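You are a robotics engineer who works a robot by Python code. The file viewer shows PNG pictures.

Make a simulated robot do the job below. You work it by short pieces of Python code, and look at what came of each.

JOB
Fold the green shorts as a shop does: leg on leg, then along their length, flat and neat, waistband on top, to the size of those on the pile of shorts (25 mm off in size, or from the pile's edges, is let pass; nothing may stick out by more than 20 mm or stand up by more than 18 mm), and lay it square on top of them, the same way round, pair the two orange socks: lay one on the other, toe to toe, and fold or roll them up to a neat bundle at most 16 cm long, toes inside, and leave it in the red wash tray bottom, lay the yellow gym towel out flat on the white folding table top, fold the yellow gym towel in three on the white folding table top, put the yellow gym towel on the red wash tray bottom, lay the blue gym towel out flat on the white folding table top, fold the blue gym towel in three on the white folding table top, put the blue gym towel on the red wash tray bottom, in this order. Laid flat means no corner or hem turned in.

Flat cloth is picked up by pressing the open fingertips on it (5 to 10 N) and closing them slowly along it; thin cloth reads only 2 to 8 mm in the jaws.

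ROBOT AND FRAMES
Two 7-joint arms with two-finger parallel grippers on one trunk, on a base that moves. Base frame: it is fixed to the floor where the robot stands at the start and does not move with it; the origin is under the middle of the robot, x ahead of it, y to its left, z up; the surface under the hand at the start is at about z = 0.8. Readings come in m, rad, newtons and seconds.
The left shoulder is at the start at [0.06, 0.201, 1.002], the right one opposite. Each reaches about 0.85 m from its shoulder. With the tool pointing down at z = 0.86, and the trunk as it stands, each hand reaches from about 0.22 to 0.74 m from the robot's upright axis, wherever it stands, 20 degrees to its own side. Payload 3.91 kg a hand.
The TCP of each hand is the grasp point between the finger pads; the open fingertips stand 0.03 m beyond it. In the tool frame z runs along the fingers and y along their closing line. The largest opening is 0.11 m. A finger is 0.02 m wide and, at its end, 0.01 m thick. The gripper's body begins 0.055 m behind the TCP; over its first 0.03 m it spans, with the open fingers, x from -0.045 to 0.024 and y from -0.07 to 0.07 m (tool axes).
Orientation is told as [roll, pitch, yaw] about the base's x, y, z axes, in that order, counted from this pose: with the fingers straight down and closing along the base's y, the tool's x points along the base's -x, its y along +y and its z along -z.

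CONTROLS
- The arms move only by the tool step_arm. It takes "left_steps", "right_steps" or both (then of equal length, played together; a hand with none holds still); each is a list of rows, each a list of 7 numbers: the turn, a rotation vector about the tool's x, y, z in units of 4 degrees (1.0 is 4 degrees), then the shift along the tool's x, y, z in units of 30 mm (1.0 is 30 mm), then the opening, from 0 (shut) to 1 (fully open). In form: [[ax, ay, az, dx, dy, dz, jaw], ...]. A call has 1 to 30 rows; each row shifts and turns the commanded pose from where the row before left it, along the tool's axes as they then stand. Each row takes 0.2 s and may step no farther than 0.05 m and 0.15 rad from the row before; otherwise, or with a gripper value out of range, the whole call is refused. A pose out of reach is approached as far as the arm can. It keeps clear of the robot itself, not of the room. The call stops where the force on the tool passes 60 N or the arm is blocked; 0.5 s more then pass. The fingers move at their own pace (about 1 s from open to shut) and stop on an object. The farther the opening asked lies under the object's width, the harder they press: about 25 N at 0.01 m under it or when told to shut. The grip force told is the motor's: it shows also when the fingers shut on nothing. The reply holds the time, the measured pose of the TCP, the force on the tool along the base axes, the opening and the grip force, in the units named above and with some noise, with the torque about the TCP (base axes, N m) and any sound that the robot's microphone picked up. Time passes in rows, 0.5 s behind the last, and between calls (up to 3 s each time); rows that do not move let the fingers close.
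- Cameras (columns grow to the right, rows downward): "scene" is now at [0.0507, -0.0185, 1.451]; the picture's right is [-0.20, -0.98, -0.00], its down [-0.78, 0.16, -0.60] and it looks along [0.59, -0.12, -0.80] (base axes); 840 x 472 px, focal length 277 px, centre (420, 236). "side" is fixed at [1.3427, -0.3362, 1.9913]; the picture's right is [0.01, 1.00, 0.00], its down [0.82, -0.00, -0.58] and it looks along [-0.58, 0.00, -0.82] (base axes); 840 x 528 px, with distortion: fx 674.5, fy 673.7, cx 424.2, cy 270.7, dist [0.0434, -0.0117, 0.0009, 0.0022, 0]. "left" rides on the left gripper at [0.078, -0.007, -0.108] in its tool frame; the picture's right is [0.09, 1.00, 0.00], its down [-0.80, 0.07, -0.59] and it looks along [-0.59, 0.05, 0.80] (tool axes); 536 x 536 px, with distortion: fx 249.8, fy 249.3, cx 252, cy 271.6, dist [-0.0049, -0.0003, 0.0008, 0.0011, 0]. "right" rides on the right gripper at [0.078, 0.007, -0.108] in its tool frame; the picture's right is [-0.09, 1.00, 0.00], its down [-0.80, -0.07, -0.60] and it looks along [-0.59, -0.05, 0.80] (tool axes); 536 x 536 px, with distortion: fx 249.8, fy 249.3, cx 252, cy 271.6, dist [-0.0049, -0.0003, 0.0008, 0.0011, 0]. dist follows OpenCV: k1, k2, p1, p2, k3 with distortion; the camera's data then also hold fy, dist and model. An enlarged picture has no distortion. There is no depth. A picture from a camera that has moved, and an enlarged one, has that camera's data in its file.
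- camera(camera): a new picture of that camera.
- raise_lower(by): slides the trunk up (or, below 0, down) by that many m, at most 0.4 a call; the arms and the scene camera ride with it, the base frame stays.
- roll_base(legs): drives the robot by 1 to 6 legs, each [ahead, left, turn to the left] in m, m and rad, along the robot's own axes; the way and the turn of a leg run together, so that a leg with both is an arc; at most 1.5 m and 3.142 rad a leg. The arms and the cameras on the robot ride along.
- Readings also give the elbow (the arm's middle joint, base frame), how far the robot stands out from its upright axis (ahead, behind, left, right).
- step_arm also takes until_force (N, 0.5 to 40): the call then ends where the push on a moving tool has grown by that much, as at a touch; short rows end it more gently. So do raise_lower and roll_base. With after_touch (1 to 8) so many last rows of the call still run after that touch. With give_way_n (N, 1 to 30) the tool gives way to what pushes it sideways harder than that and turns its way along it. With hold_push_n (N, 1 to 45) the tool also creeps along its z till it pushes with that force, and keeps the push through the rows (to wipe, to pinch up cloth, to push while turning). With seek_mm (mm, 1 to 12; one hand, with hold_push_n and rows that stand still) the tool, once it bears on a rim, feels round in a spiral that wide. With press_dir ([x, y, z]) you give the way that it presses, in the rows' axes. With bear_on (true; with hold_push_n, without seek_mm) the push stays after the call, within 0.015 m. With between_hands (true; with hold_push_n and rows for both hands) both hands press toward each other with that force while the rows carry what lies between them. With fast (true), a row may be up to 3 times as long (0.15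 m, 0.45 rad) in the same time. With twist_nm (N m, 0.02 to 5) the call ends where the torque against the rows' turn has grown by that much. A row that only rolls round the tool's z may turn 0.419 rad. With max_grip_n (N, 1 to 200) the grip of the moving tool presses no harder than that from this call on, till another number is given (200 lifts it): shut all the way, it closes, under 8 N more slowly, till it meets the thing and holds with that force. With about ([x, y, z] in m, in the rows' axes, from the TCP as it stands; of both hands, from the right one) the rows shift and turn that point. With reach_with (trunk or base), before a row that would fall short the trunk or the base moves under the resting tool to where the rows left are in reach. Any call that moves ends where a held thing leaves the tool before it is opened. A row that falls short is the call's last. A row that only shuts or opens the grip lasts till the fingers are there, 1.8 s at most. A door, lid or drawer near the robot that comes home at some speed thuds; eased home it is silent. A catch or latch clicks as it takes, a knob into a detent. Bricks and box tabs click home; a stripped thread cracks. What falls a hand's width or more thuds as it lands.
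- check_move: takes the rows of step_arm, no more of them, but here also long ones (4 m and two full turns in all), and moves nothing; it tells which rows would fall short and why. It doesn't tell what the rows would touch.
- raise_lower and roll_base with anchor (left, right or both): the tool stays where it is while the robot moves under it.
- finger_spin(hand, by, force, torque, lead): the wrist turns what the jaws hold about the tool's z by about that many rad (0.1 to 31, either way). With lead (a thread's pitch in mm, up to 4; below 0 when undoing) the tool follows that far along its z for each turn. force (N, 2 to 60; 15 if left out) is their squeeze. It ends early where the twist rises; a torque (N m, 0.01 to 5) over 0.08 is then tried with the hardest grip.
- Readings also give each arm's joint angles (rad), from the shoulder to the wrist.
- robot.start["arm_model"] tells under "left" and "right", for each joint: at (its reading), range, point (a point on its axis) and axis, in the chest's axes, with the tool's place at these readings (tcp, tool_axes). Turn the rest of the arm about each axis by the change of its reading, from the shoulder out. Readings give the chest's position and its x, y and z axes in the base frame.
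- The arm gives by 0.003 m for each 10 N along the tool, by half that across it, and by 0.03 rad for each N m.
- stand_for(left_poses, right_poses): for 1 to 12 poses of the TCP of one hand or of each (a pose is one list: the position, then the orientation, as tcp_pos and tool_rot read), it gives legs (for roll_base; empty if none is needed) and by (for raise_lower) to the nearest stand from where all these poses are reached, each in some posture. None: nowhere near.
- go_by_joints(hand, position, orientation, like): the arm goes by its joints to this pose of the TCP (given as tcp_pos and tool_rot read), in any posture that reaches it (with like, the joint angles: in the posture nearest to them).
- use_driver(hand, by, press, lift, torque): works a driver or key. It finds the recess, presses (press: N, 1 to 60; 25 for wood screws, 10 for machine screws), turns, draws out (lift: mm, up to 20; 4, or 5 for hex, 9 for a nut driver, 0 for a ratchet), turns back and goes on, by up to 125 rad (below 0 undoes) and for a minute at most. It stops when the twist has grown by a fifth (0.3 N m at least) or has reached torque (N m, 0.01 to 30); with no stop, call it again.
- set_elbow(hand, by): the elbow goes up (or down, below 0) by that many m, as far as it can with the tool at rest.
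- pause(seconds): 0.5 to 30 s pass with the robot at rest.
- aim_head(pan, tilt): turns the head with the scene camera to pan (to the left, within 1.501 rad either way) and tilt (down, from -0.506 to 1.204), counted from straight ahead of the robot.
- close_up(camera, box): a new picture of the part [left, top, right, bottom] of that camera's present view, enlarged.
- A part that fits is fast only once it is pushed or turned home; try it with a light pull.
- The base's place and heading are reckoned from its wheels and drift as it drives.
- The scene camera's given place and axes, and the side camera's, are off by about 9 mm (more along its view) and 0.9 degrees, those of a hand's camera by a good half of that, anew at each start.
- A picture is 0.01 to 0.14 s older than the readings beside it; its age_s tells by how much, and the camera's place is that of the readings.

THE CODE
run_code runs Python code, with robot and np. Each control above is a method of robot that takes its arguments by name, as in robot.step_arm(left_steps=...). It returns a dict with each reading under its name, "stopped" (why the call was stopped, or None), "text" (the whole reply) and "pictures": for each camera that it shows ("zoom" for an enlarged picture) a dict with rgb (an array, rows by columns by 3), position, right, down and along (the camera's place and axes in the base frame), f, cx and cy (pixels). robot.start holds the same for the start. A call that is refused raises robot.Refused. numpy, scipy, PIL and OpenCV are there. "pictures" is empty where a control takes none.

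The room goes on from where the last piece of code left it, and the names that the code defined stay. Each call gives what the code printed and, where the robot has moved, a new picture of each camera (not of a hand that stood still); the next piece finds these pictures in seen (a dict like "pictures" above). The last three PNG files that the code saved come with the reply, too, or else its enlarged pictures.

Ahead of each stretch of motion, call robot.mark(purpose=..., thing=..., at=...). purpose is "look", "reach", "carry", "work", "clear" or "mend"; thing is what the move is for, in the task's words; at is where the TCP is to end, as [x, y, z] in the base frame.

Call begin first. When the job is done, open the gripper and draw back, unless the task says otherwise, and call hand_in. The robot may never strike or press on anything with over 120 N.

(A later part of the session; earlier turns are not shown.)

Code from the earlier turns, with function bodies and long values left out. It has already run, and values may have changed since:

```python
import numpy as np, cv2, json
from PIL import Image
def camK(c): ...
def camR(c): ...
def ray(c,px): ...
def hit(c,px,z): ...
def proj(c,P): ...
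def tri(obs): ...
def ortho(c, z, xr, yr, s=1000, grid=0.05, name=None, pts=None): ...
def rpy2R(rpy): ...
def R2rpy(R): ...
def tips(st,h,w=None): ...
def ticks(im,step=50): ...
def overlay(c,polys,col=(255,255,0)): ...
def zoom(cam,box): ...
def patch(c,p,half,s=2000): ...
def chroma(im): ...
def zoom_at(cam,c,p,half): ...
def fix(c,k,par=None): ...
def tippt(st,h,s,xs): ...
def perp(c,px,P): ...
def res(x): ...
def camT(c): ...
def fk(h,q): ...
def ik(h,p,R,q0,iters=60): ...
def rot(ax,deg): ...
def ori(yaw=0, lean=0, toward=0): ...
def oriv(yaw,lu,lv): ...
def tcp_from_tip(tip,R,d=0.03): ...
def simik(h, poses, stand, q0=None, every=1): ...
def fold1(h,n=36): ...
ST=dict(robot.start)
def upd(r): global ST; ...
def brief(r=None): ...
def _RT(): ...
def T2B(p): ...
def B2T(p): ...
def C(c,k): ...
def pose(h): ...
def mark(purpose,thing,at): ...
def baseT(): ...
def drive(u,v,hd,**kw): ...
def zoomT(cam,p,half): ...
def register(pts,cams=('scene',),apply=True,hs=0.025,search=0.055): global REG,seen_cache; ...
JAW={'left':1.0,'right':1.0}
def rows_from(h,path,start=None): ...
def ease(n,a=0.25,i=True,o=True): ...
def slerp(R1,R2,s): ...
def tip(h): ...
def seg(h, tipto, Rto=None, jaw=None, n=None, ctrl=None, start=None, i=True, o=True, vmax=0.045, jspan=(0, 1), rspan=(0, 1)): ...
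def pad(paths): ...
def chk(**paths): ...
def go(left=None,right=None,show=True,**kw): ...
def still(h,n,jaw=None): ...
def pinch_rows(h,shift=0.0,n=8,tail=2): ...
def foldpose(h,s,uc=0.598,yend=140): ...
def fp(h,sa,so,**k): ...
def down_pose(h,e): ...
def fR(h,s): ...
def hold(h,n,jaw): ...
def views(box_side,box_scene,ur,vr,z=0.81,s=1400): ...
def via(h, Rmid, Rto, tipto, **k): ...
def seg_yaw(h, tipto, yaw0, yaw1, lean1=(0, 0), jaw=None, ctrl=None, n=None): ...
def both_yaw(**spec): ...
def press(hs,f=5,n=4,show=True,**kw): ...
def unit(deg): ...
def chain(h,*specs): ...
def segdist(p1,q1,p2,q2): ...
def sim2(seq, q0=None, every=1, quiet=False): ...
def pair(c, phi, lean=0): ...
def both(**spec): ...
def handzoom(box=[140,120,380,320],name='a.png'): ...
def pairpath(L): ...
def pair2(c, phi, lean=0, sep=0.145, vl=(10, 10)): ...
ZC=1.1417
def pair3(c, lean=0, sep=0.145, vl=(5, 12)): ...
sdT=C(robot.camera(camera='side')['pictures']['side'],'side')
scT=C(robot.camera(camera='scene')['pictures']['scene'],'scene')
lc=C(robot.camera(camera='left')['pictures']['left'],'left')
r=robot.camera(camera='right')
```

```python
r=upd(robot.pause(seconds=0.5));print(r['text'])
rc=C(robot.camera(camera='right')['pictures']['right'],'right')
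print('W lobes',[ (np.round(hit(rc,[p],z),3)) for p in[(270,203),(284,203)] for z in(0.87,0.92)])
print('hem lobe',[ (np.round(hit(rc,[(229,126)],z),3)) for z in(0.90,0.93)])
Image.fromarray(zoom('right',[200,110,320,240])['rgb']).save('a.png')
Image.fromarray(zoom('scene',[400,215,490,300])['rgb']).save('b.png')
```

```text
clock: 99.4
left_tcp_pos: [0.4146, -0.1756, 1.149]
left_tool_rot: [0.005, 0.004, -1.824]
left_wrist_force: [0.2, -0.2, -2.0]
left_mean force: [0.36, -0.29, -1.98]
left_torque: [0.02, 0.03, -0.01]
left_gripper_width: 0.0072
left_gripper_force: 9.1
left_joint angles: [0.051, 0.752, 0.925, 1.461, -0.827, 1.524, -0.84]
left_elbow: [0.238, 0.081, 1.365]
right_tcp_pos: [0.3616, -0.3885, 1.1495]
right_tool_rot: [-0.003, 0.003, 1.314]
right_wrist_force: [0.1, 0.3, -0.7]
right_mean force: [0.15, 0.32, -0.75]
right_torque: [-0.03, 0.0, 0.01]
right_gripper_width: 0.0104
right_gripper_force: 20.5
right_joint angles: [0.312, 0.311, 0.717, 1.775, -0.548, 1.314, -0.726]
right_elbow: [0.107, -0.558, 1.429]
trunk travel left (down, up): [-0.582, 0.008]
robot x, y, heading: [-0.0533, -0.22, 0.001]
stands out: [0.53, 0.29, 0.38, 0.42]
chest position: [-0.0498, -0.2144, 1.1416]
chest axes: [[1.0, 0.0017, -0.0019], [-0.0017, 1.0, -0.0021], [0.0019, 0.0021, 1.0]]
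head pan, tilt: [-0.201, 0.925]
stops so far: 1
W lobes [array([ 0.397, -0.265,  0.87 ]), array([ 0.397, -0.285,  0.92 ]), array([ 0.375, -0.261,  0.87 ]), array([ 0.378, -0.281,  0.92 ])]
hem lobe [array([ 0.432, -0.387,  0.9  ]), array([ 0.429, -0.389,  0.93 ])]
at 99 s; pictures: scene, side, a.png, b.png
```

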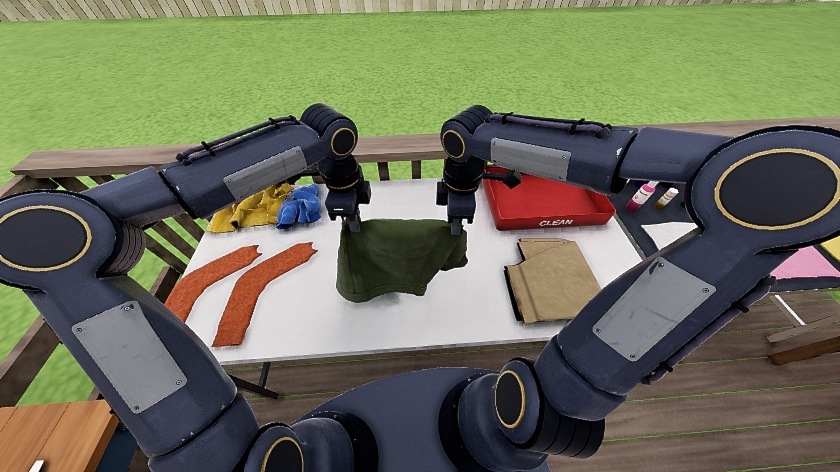

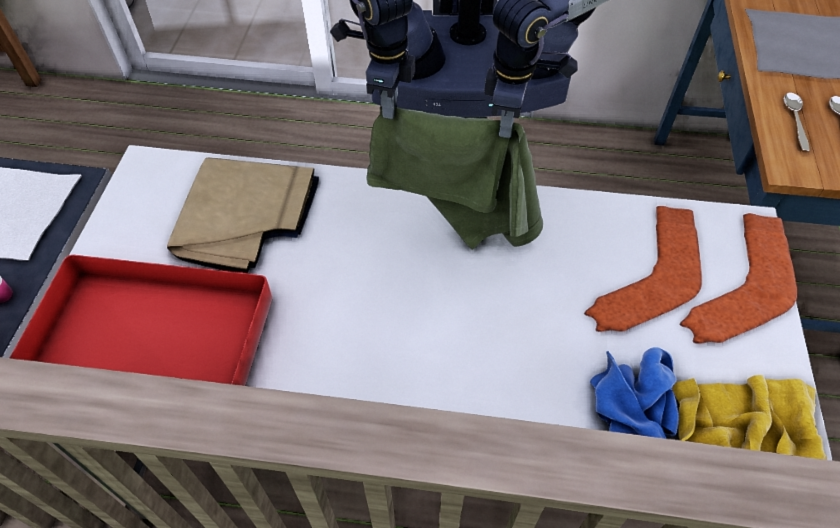

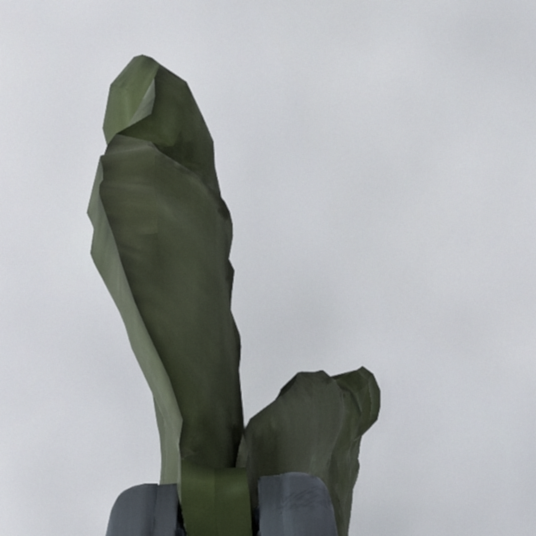

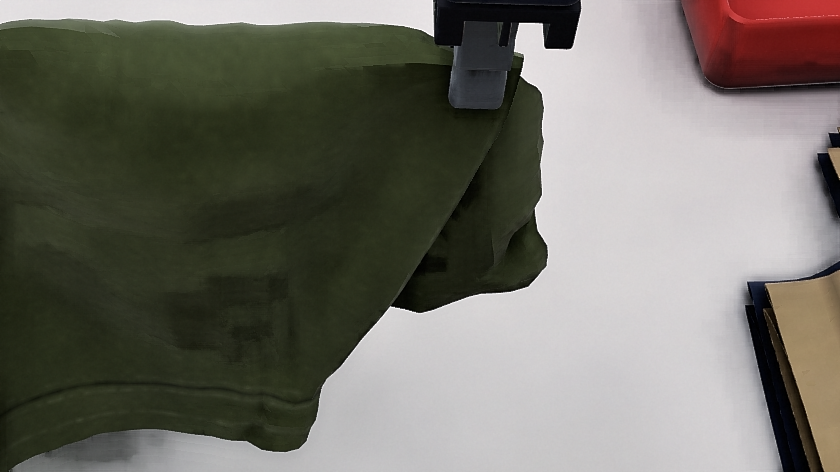

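```python
print('door track',hit(sdT,[(300,92),(440,103),(600,110)],0.0))
tl,tr=tip('left'),tip('right')
d1=np.array([-0.01,0,-0.07]);d2=np.array([0.10,-0.12,-0.16])
pp=both(left=dict(tipto=tl+d2,ctrl=[tl+d1,tl+d1+[0.02,-0.06,-0.02]],vmax=0.022),right=dict(tipto=tr+d2,ctrl=[tr+d1,tr+d1+[0.02,-0.06,-0.02]],vmax=0.022))
chk(**pp)
mark('mend','green shorts',pp['right'][-1][0])
r=go(**pp)
Image.fromarray(zoom('side',[290,140,600,340])['rgb']).save('b.png')
Image.fromarray(zoom('scene',[300,200,540,350])['rgb']).save('a.png')
```

```text
door track [[-0.9019 -0.9996  0.    ]
 [-0.9119 -0.3789  0.    ]
 [-0.9538  0.3078  0.    ]]
19 rows: every row is in reach
left tipT [ 0.537  -0.2422  0.9597] z [ 0.01  0.   -1.  ] w 0.0072 F [0.3, 0.0, -0.6] q [-0.23  1.3   0.74  1.   -1.04  1.39 -0.83]
right tipT [ 0.5119 -0.4604  0.9591] z [-0. -0. -1.] w 0.0104 F [0.0, 0.6, -0.4] q [ 0.55  0.67  0.52  1.62 -0.8   1.03 -0.98]
base [-0.0533, -0.22, 0.001] chest z 1.142 t 103.7
  left miss mm [0.2 0.  0.7] deg 0.0
  right miss mm [-1.1  0.2 -0.4] deg 0.2
at 104 s; pictures: scene, right, left, side, b.png, a.png
```

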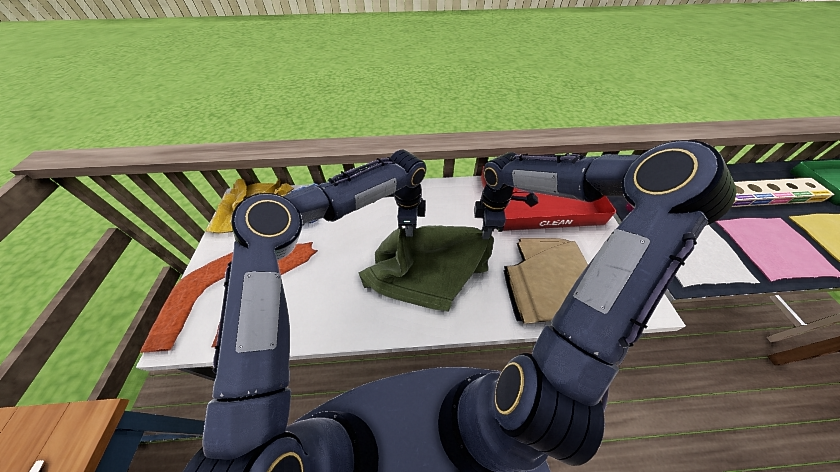

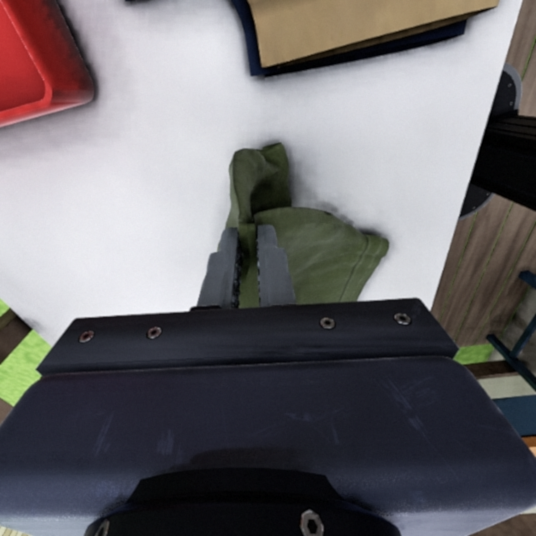

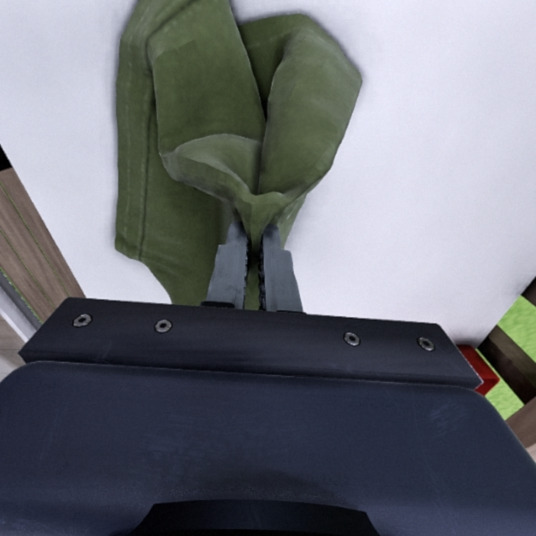

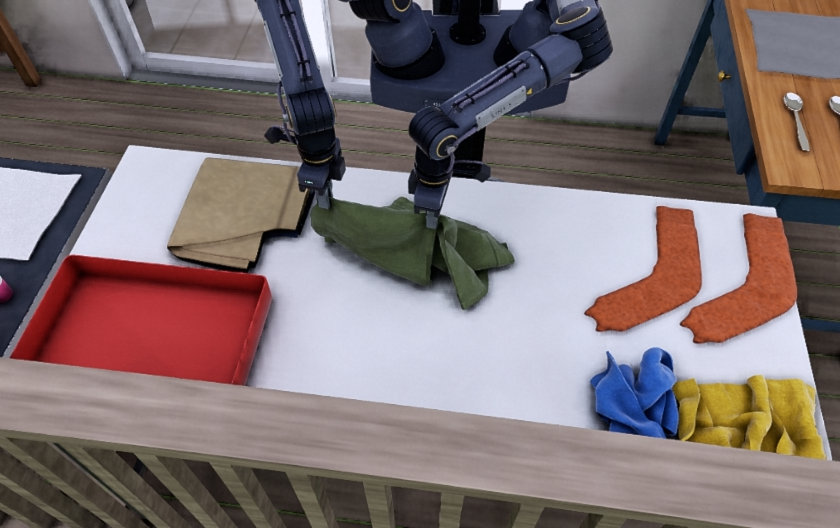

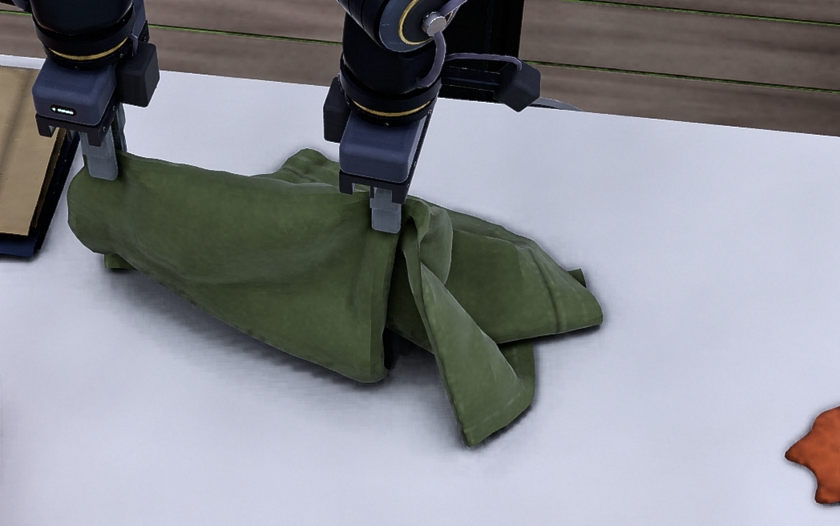

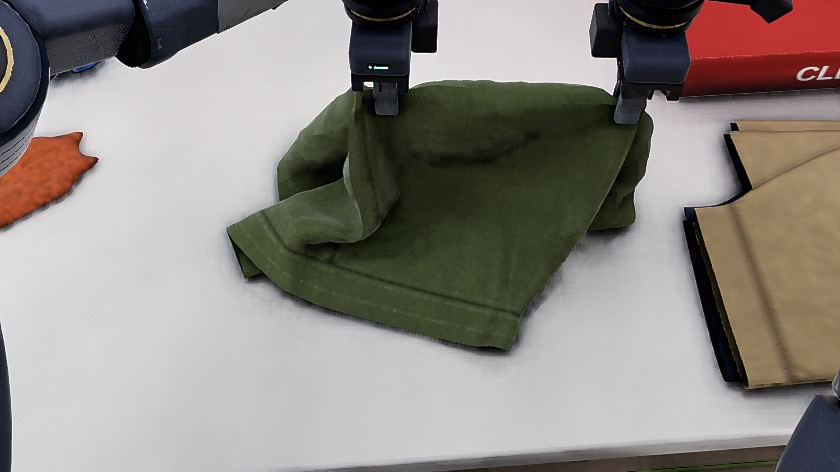

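```python
tl,tr=tip('left'),tip('right')
pp=both(left=dict(tipto=tl+[0.075,-0.02,-0.09],vmax=0.03),right=dict(tipto=tr+[0.09,-0.01,-0.10],vmax=0.03))
for h in pp:
    p,R,_=pp[h][-1];pp[h]+=[(p+[0.002,0,0.001],R,0.3),(p+[0.004,0,0.002],R,0.4),(p+[0.005,0,0.006],R,0.4)]
pp['left']+=seg('left',[0.50,-0.10,0.97],ori(-70),jaw=0.45,start=pp['left'][-1],ctrl=[[0.61,-0.26,0.98]],n=10)
pp['right']+=seg('right',[0.42,-0.40,0.93],ori(60),jaw=0.45,start=pp['right'][-1],ctrl=[[0.60,-0.47,0.98]],n=10)
chk(**pp)
r=go(**pp)
a,b=views([290,140,600,340],[300,200,540,350],(0.25,0.75),(-0.58,0.08))
```

```text
19 rows: every row is in reach
left tipT [ 0.5001 -0.1003  0.9693] z [-0.01  0.   -1.  ] w 0.05 F [0.3, 0.0, 0.0] q [ 0.09  1.03  0.74  1.39 -1.    1.28 -0.45]
right tipT [ 0.4199 -0.4     0.9306] z [ 0.  0. -1.] w 0.0504 F [0.3, 0.1, -0.4] q [ 0.39  0.57  0.4   2.   -0.84  0.78 -0.3 ]
base [-0.0533, -0.22, 0.001] chest z 1.1415 t 108.2
  left miss mm [ 0.3 -0.3 -0.7] deg 0.3
  right miss mm [-0.2 -0.1  0.6] deg 0.4
at 108 s; pictures: scene, right, left, side, a.png, b.png, c.png
```

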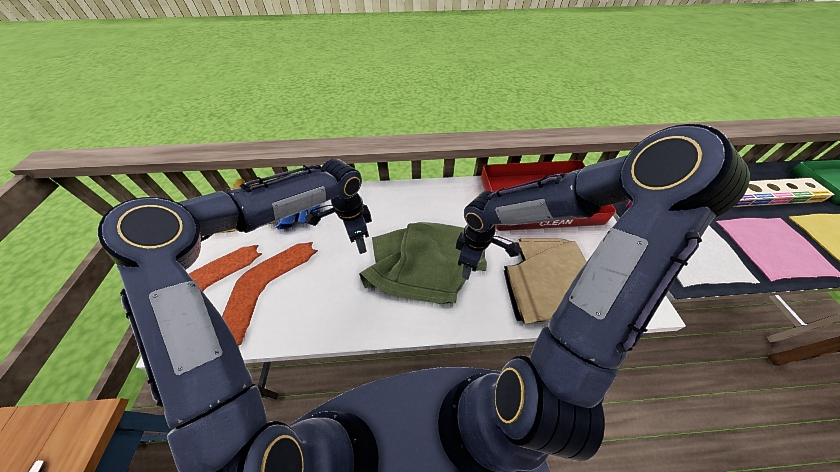

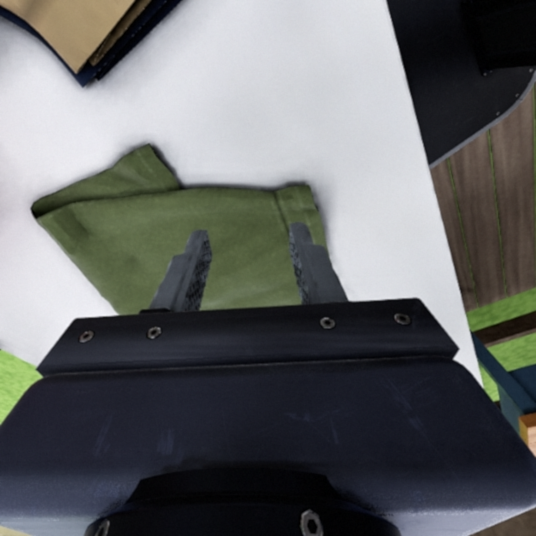

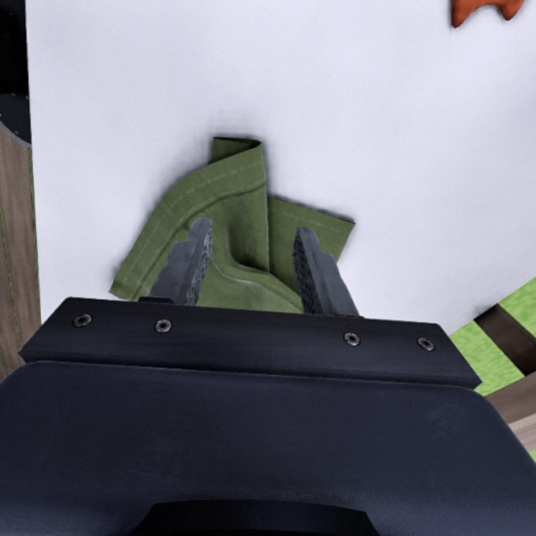

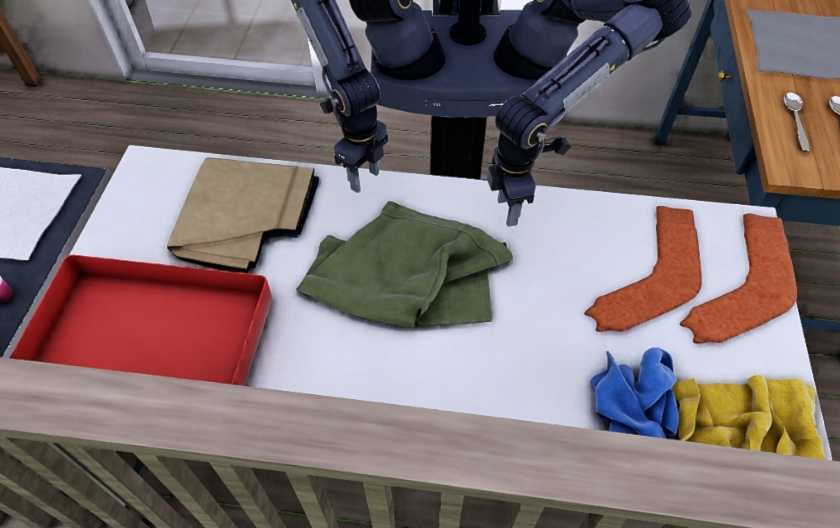

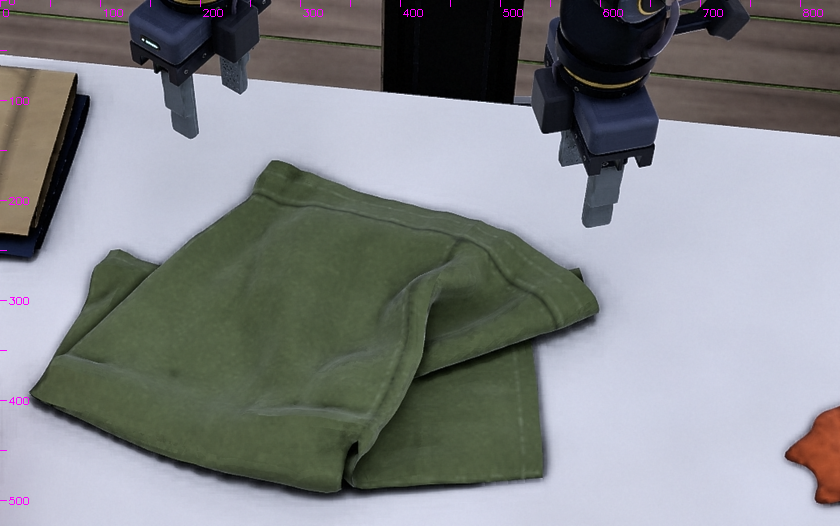

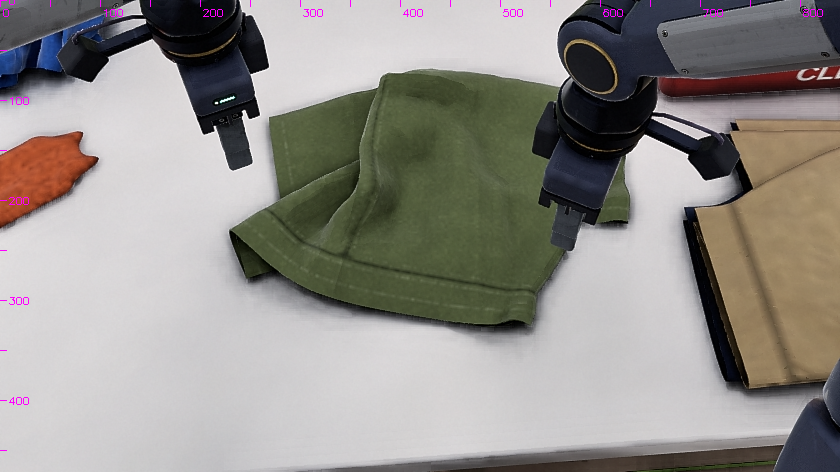

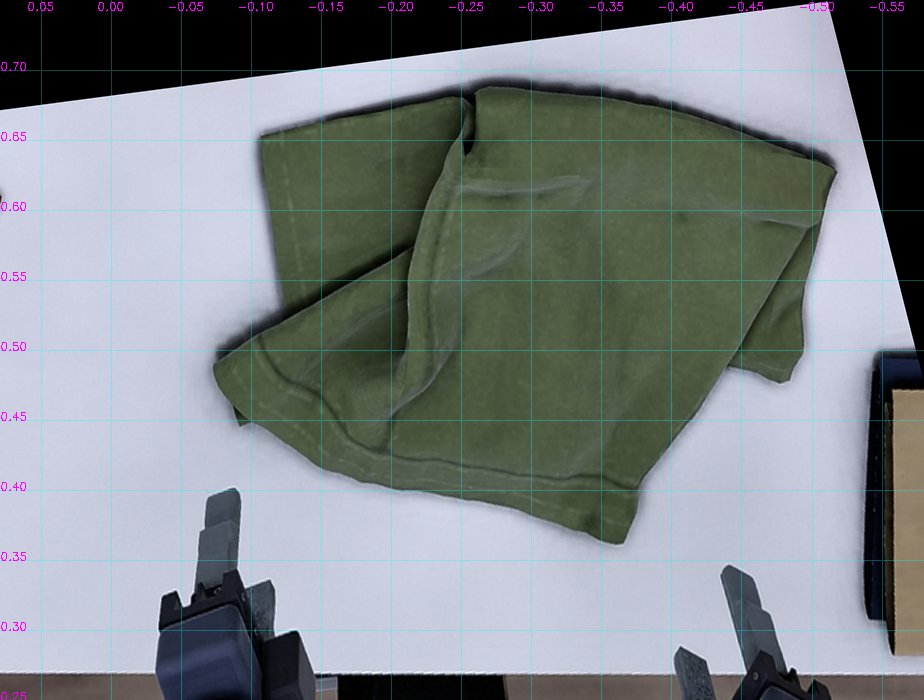

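```python
def pinch(spec,f=8,zc=0.809,n=9,show=True):
    # spec: hand -> dict(at=(u,v), R=, w=opening, shift=along tool y); comes down, presses, closes slowly
    P={}
    for h,s in spec.items():
        t=np.array([*s['at'][:2],s.get('z',zc)]);P[h]=dict(tipto=t,Rto=s['R'],jaw=s.get('w',0.05)/0.11,ctrl=s.get('ctrl',[t+[0,0,0.05]]),jspan=(0,0.7),rspan=(0,0.85))
    pp=both(**P)
    r=go(show=False,**pp)
    if r['stopped']:brief(r);return r
    kw={}
    R=next(iter(spec.values()))['R']
    if R[2,2]>-0.99: kw['press_dir']=[float(x) for x in R.T@np.array([0,0,-1.])]
    r=press(list(spec),f,5,show=False,**kw)
    print('pressed',[(h,tip(h),ST[h+'_wrist_force']) for h in spec])
    r=upd(robot.step_arm(**{h+'_steps':pinch_rows(h,s.get('shift',0),n,2) for h,s in spec.items()},hold_push_n=f,**kw))
    for h in spec:JAW[h]=0.0
    if show:brief(r);print('grip',[ST[h+'_gripper_force'] for h in spec])
    return r
mark('reach','green shorts',[0.402,-0.357,0.835])
r=pinch({'right':dict(at=(0.402,-0.357),R=ori(74),w=0.05)})
mark('mend','green shorts',[0.36,-0.47,0.87])
r=go(right=seg('right',[0.36,-0.475,0.845],ori(80),ctrl=[[0.39,-0.38,0.845]],vmax=0.025))
a,b=views([290,140,600,340],[300,200,540,350],(0.25,0.75),(-0.58,0.08))
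```

```text
pressed [('right', array([ 0.4025, -0.3565,  0.8028]), [-0.3, 0.0, 7.8])]
left tipT [ 0.4998 -0.1002  0.9697] z [-0.01  0.   -1.  ] w 0.05 F [0.5, -0.1, -0.1] q [ 0.09  1.03  0.74  1.4  -1.    1.28 -0.45]
right tipT [ 0.4028 -0.3562  0.803 ] z [ 0.  0. -1.] w 0.0097 F [1.6, 0.5, 8.7] q [ 0.23  0.94  0.19  1.99 -1.26  0.52 -0.07]
base [-0.0533, -0.22, 0.001] chest z 1.1426 t 115.2
grip [25.2]
left tipT [ 0.4999 -0.1001  0.9697] z [-0.01  0.   -1.  ] w 0.05 F [0.3, 0.0, -0.2] q [ 0.1   1.03  0.74  1.4  -1.    1.28 -0.45]
right tipT [ 0.3591 -0.4748  0.8435] z [-0.01 -0.   -1.  ] w 0.0061 F [0.8, 0.3, -0.3] q [ 0.55  0.66  0.19  2.17 -1.2   0.47 -0.52]
base [-0.0533, -0.22, 0.001] chest z 1.1426 t 117.7
  right miss mm [-0.7  0.3 -1.5] deg 0.7
at 118 s; pictures: scene, right, side, a.png, b.png, c.png
```

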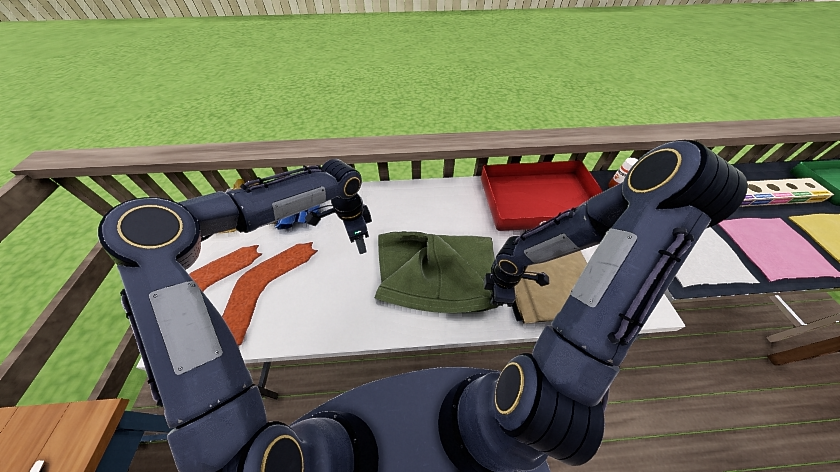

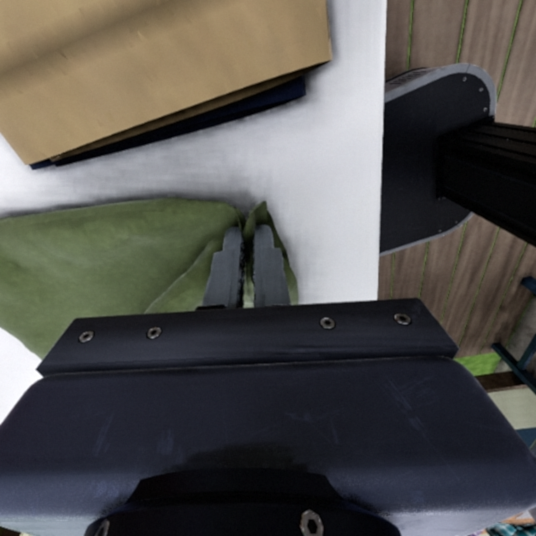

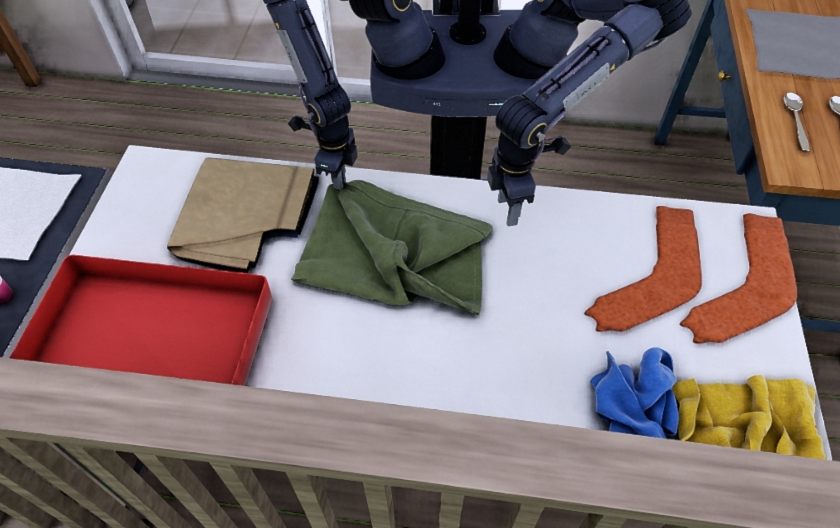

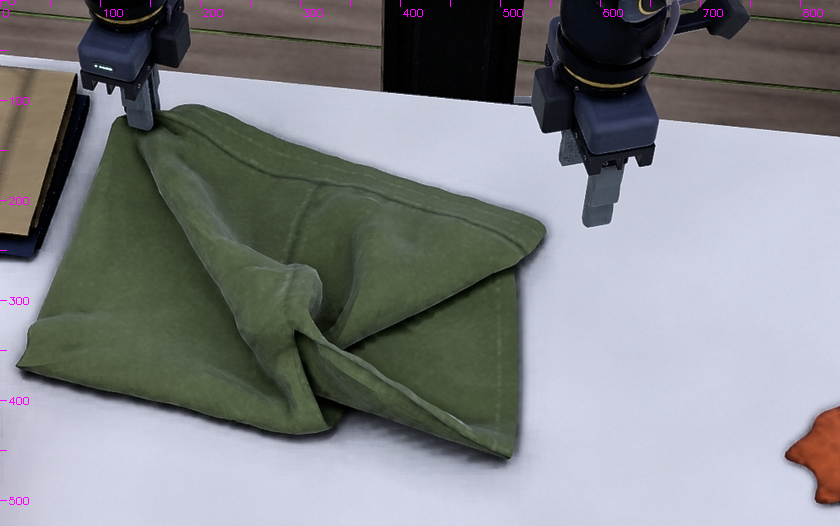

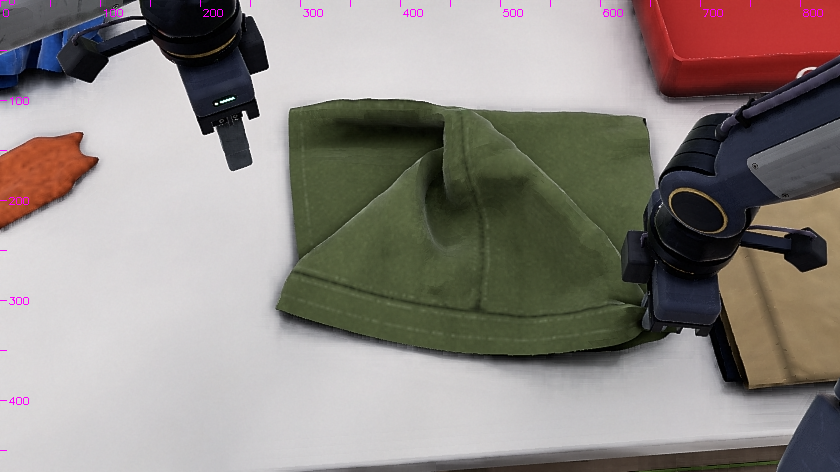

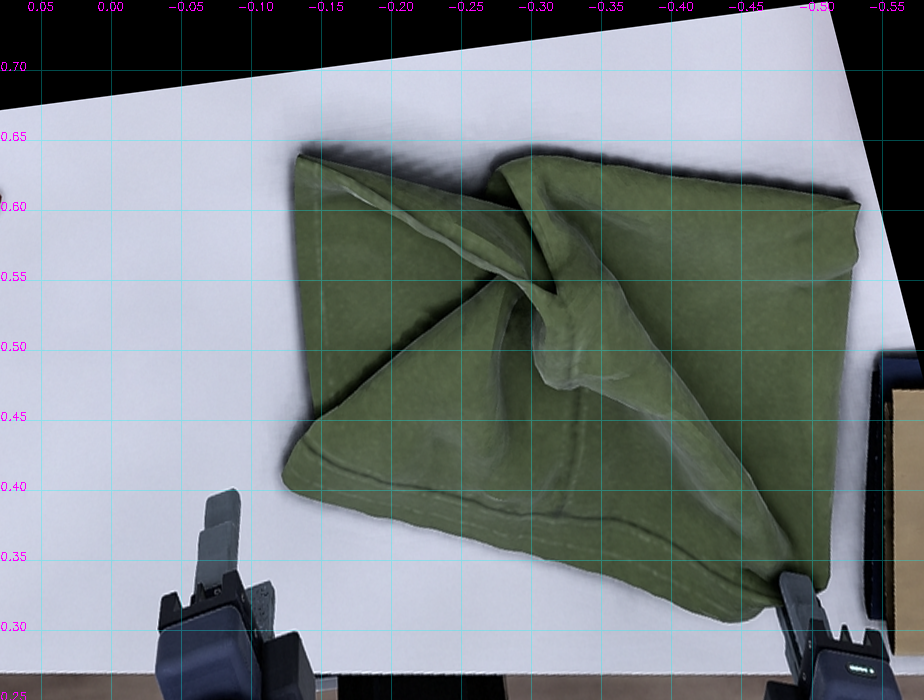

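```python
zl=C(zoom('left',[100,160,260,320]),'left');zs=C(zoom('scene',[360,275,420,315]),'scene');zd=C(zoom('side',[455,205,515,255]),'side')
Image.fromarray(ticks(zl['rgb'])).save('a.png');Image.fromarray(ticks(zs['rgb'])).save('b.png');Image.fromarray(ticks(zd['rgb'])).save('c.png')
```

```text
at 118 s; pictures: a.png, b.png, c.png
```

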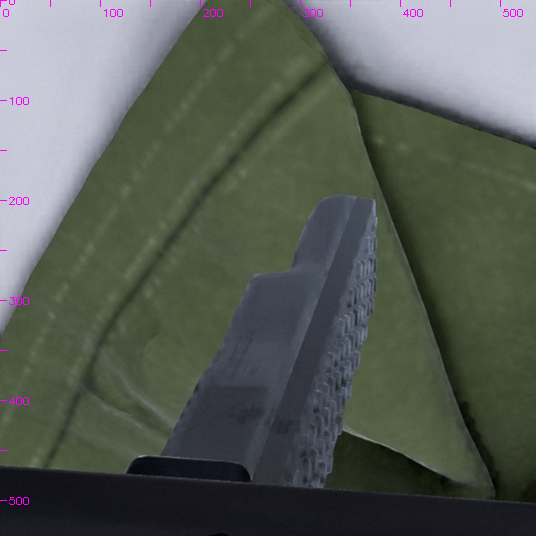

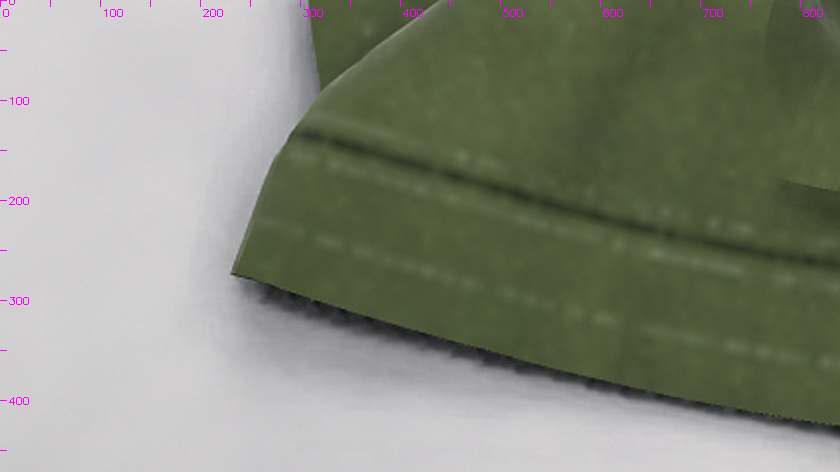

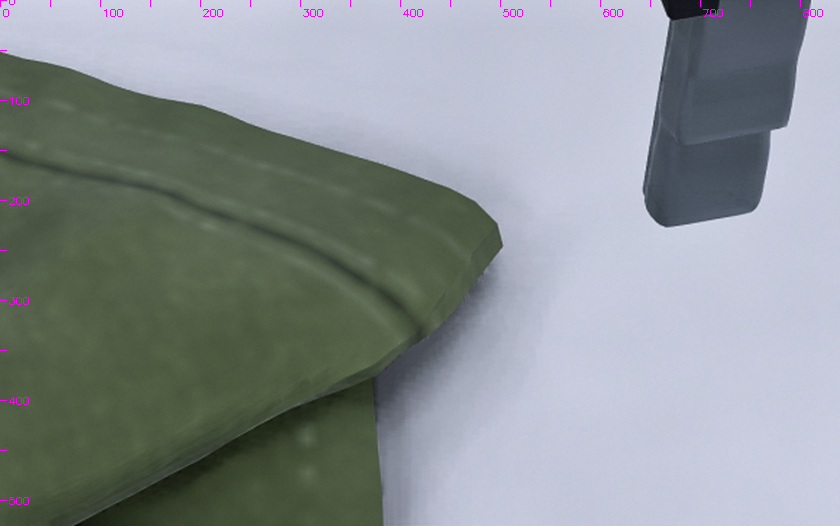

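```python
print(tri([(zs,(232,273)),(zd,(500,240))]))
print(tri([(zs,(295,132)),(zd,(420,335)),(zl,(330,68))]))
print('centre seam',tri([(b,(481,312)),(a,(320,184))]))
print(tip('right'))
Image.fromarray(zoom('left',[130,110,250,210])['rgb']).save('a.png')
```

```text
(array([ 0.4098, -0.1213,  0.8102]), [0.0001, 0.0001])
(array([ 0.4461, -0.1369,  0.8187]), [0.0015, 0.0016, 0.002])
centre seam (array([ 0.3889, -0.319 ,  0.8167]), [0.0008, 0.0008])
[ 0.3591 -0.4748  0.8435]
at 118 s; pictures: a.png
```

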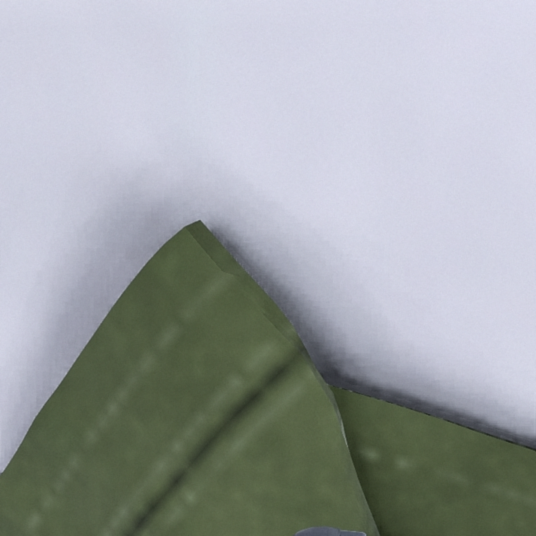

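```python
mark('reach','green shorts',[0.429,-0.149,0.835])
r=pinch({'left':dict(at=(0.429,-0.149),R=ori(-113),w=0.046,z=0.81)},f=7)
handzoom([130,100,390,320])
```

```text
pressed [('left', array([ 0.4295, -0.1497,  0.8091]), [-1.0, -0.4, 6.2])]
left tipT [ 0.4296 -0.1498  0.8097] z [ 0.  0. -1.] w 0.0086 F [-0.1, -1.0, 7.2] q [ 0.1   1.3   0.63  1.63 -1.35  0.99 -0.81]
right tipT [ 0.3589 -0.4748  0.8435] z [-0.01 -0.   -1.  ] w 0.0061 F [0.5, 0.6, -0.7] q [ 0.55  0.66  0.19  2.17 -1.2   0.47 -0.52]
base [-0.0533, -0.22, 0.001] chest z 1.1425 t 130.7
grip [7.9]
at 131 s; pictures: scene, left, side, a.png
```

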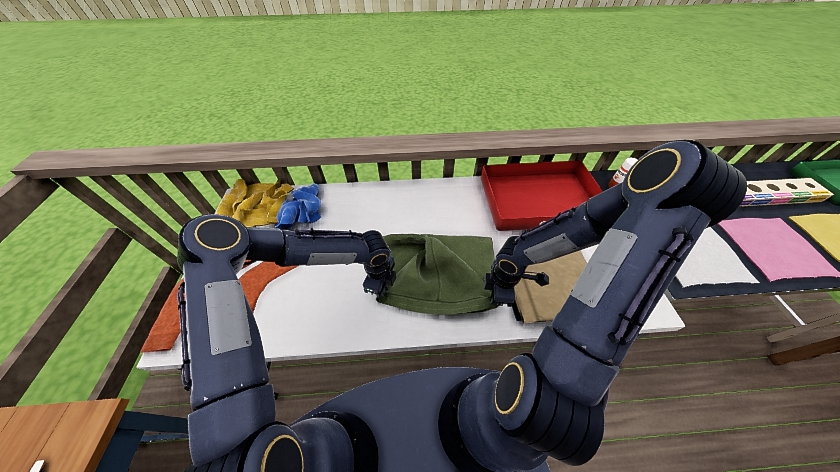

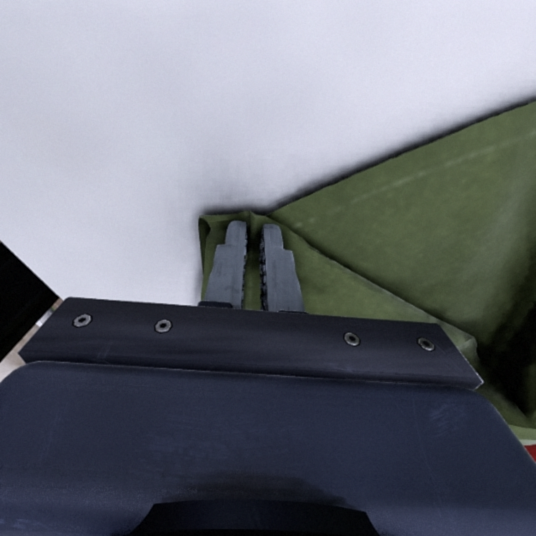

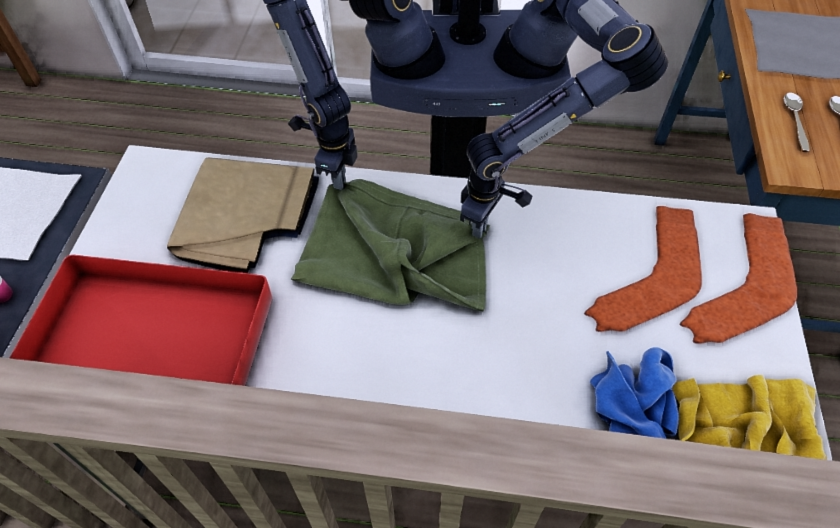

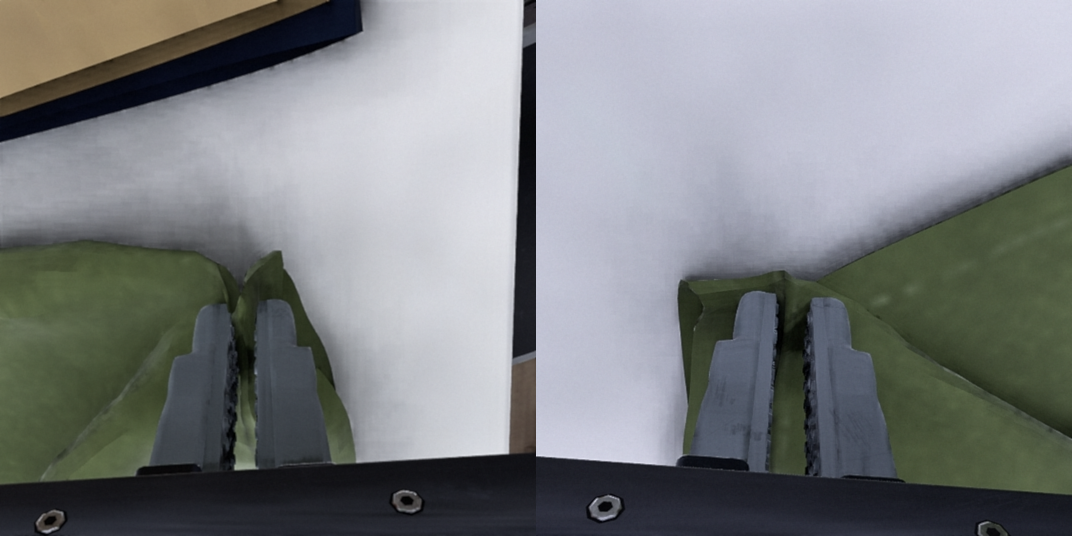

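```python
VC=-0.235;HW=0.174
def side2(u,z,lean,vc=None,hw=None):
    vc=VC if vc is None else vc;hw=HW if hw is None else hw
    return dict(left=dict(tipto=[u,vc+hw,z],Rto=ori(-90,lean,0)),right=dict(tipto=[u,vc-hw,z],Rto=ori(90,lean,0)))
def as_pose(s): return [(tcp_from_tip(s[h]['tipto'],s[h]['Rto']),s[h]['Rto']) for h in('left','right')]
q=sim2([((*baseT(),ZC),*as_pose(side2(u,z,l))) for u,z,l in[(0.43,0.9,5),(0.47,1.05,20),(0.55,1.2,35),(0.65,1.32,50),(0.78,1.30,60),(0.68,1.18,50),(0.55,1.05,35),(0.45,0.95,25)]])
s=side2(0.47,1.04,20,vc=-0.25,hw=0.17)
s['left']['ctrl']=[[0.43,-0.14,0.9]];s['right']['ctrl']=[[0.38,-0.46,0.92]]
pp=both(**s);chk(**pp)
mark('carry','green shorts',pp['right'][-1][0])
r=go(**pp);print(ST['left_gripper_force'],ST['right_gripper_force'])
Image.fromarray(zoom('side',[280,100,600,340])['rgb']).save('b.png')
```

```text
0 L [ 0.29  0.95  0.7   1.81 -1.23  0.98 -0.58] R [ 0.4   0.63  0.37  2.03 -1.04  0.67 -0.67] err 0.000 0.000 clear 0.35
1 L [ 0.29  0.65  0.87  1.8  -1.14  1.02 -0.64] R [ 0.43  0.26  0.55  2.01 -0.85  0.75 -0.82] err 0.000 0.000 clear 0.35
2 L [ 0.2   0.58  0.95  1.48 -1.14  1.12 -0.8 ] R [ 0.41  0.18  0.65  1.69 -0.8   0.88 -0.96] err 0.000 0.000 clear 0.35
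3 L [-0.    0.71  0.92  1.01 -1.28  1.13 -0.98] R [ 0.29  0.34  0.67  1.27 -0.96  0.94 -1.01] err 0.000 0.000 clear 0.35
4 L [-0.17  1.06  0.88  0.46 -1.41  0.93 -1.21] R [ 0.2   0.68  0.61  0.92 -1.18  0.76 -1.03] err 0.000 0.000 clear 0.35
5 L [ 0.1   0.83  0.81  1.25 -1.46  0.85 -0.73] R [ 0.33  0.47  0.53  1.5  -1.24  0.62 -0.7 ] err 0.000 0.000 clear 0.35
6 L [ 0.23  0.73  0.77  1.74 -1.46  0.83 -0.47] R [ 0.38  0.38  0.47  1.95 -1.3   0.55 -0.48] err 0.000 0.000 clear 0.35
7 L [ 0.27  0.76  0.68  2.03 -1.59  0.77 -0.22] R [ 0.36  0.44  0.34  2.23 -1.61  0.48 -0.1 ] err 0.000 0.000 clear 0.35
9 rows: every row is in reach
left tipT [ 0.4694 -0.0791  1.0373] z [ 0.34  0.   -0.94] w 0.0025 F [0.6, -0.6, -0.9] q [ 0.22  0.7   0.84  1.82 -1.19  1.02 -0.54]
right tipT [ 0.4695 -0.4194  1.0405] z [ 0.34  0.   -0.94] w 0.0058 F [0.5, 0.9, -0.6] q [ 0.45  0.26  0.49  2.04 -0.85  0.68 -0.86]
base [-0.0533, -0.22, 0.001] chest z 1.142 t 133.0
  left miss mm [-0.5  0.8 -2.7] deg 0.5
  right miss mm [-0.6  0.5  0.5] deg 0.3
24.6 16.6
at 133 s; pictures: scene, right, left, side, b.png
```

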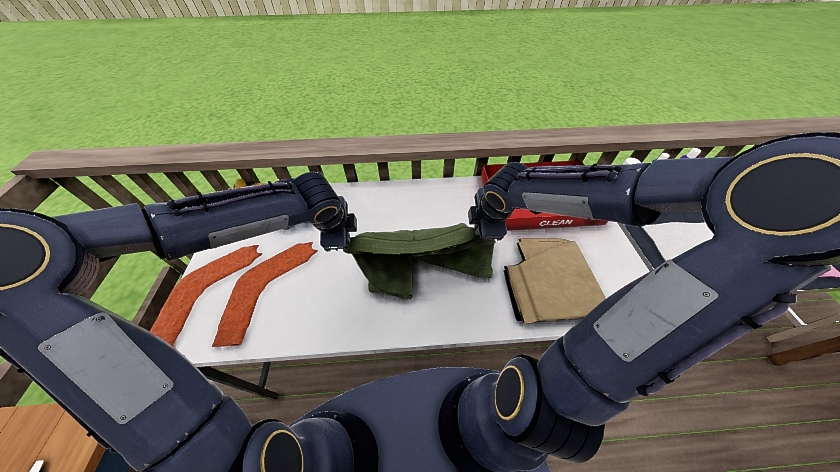

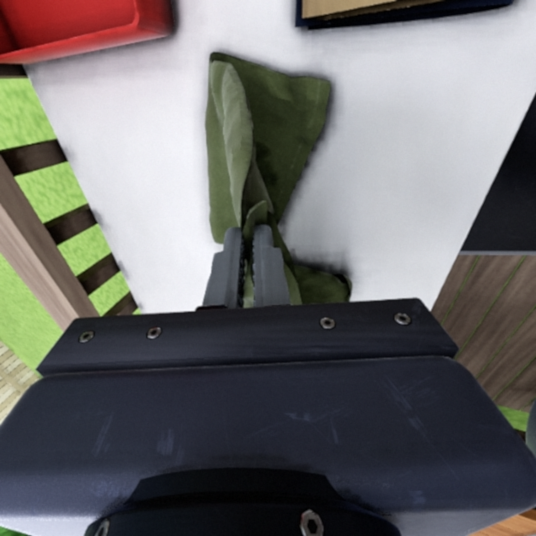

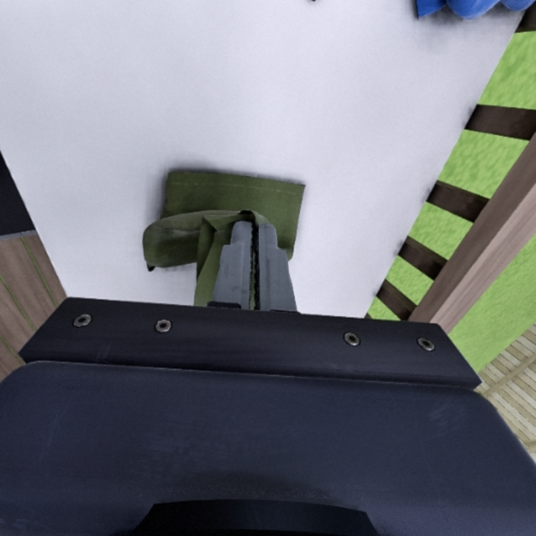

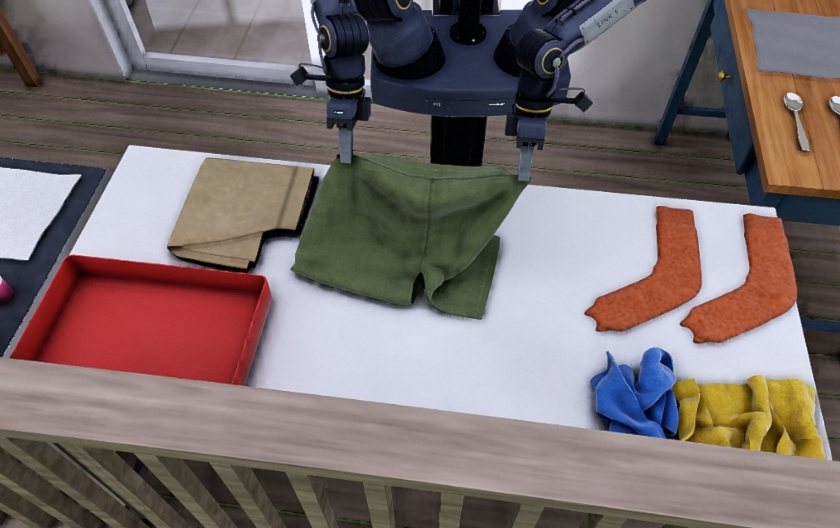

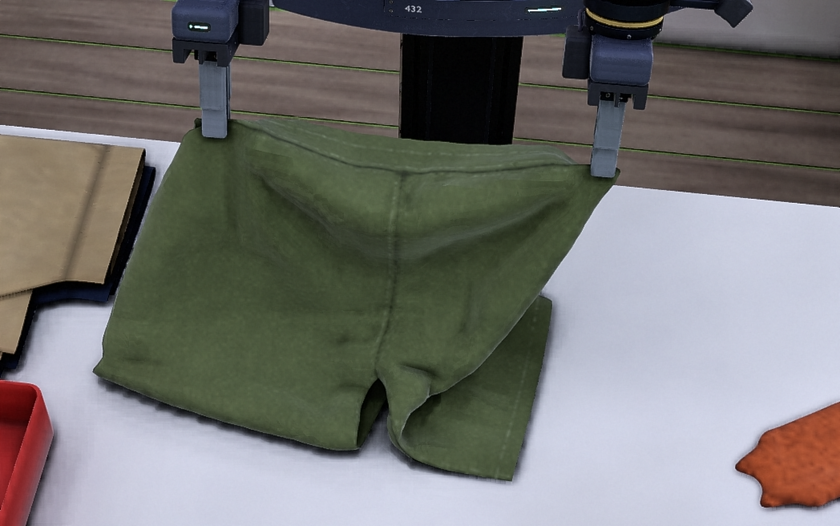

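```python
s=side2(0.66,1.33,52,hw=0.175)
s['left']['ctrl']=[[0.52,-0.07,1.3]];s['right']['ctrl']=[[0.52,-0.42,1.3]]
pp=both(**s);chk(**pp)
r=go(**pp);print(ST['left_gripper_force'],ST['right_gripper_force'])
a=C(zoom('side',[240,120,660,400]),'side');b=C(zoom('scene',[260,60,580,300]),'scene')
Image.fromarray(ticks(a['rgb'])).save('a.png');Image.fromarray(ticks(b['rgb'])).save('b.png')
```

```text
14 rows: every row is in reach
left tipT [ 0.6595 -0.0601  1.3307] z [ 0.79 -0.   -0.62] w 0.0025 F [0.6, -1.1, -0.9] q [-0.02  0.71  0.9   1.   -1.29  1.09 -0.97]
right tipT [ 0.6603 -0.4083  1.3289] z [ 0.79  0.   -0.62] w 0.0058 F [0.7, 1.4, -1.2] q [ 0.28  0.33  0.63  1.27 -0.96  0.89 -1.02]
base [-0.0533, -0.22, 0.001] chest z 1.1426 t 137.1
  left miss mm [-0.5  0.   0.7] deg 0.2
  right miss mm [ 0.4  1.7 -1.1] deg 0.3
24.5 16.4
at 137 s; pictures: scene, right, left, side, a.png, b.png
```

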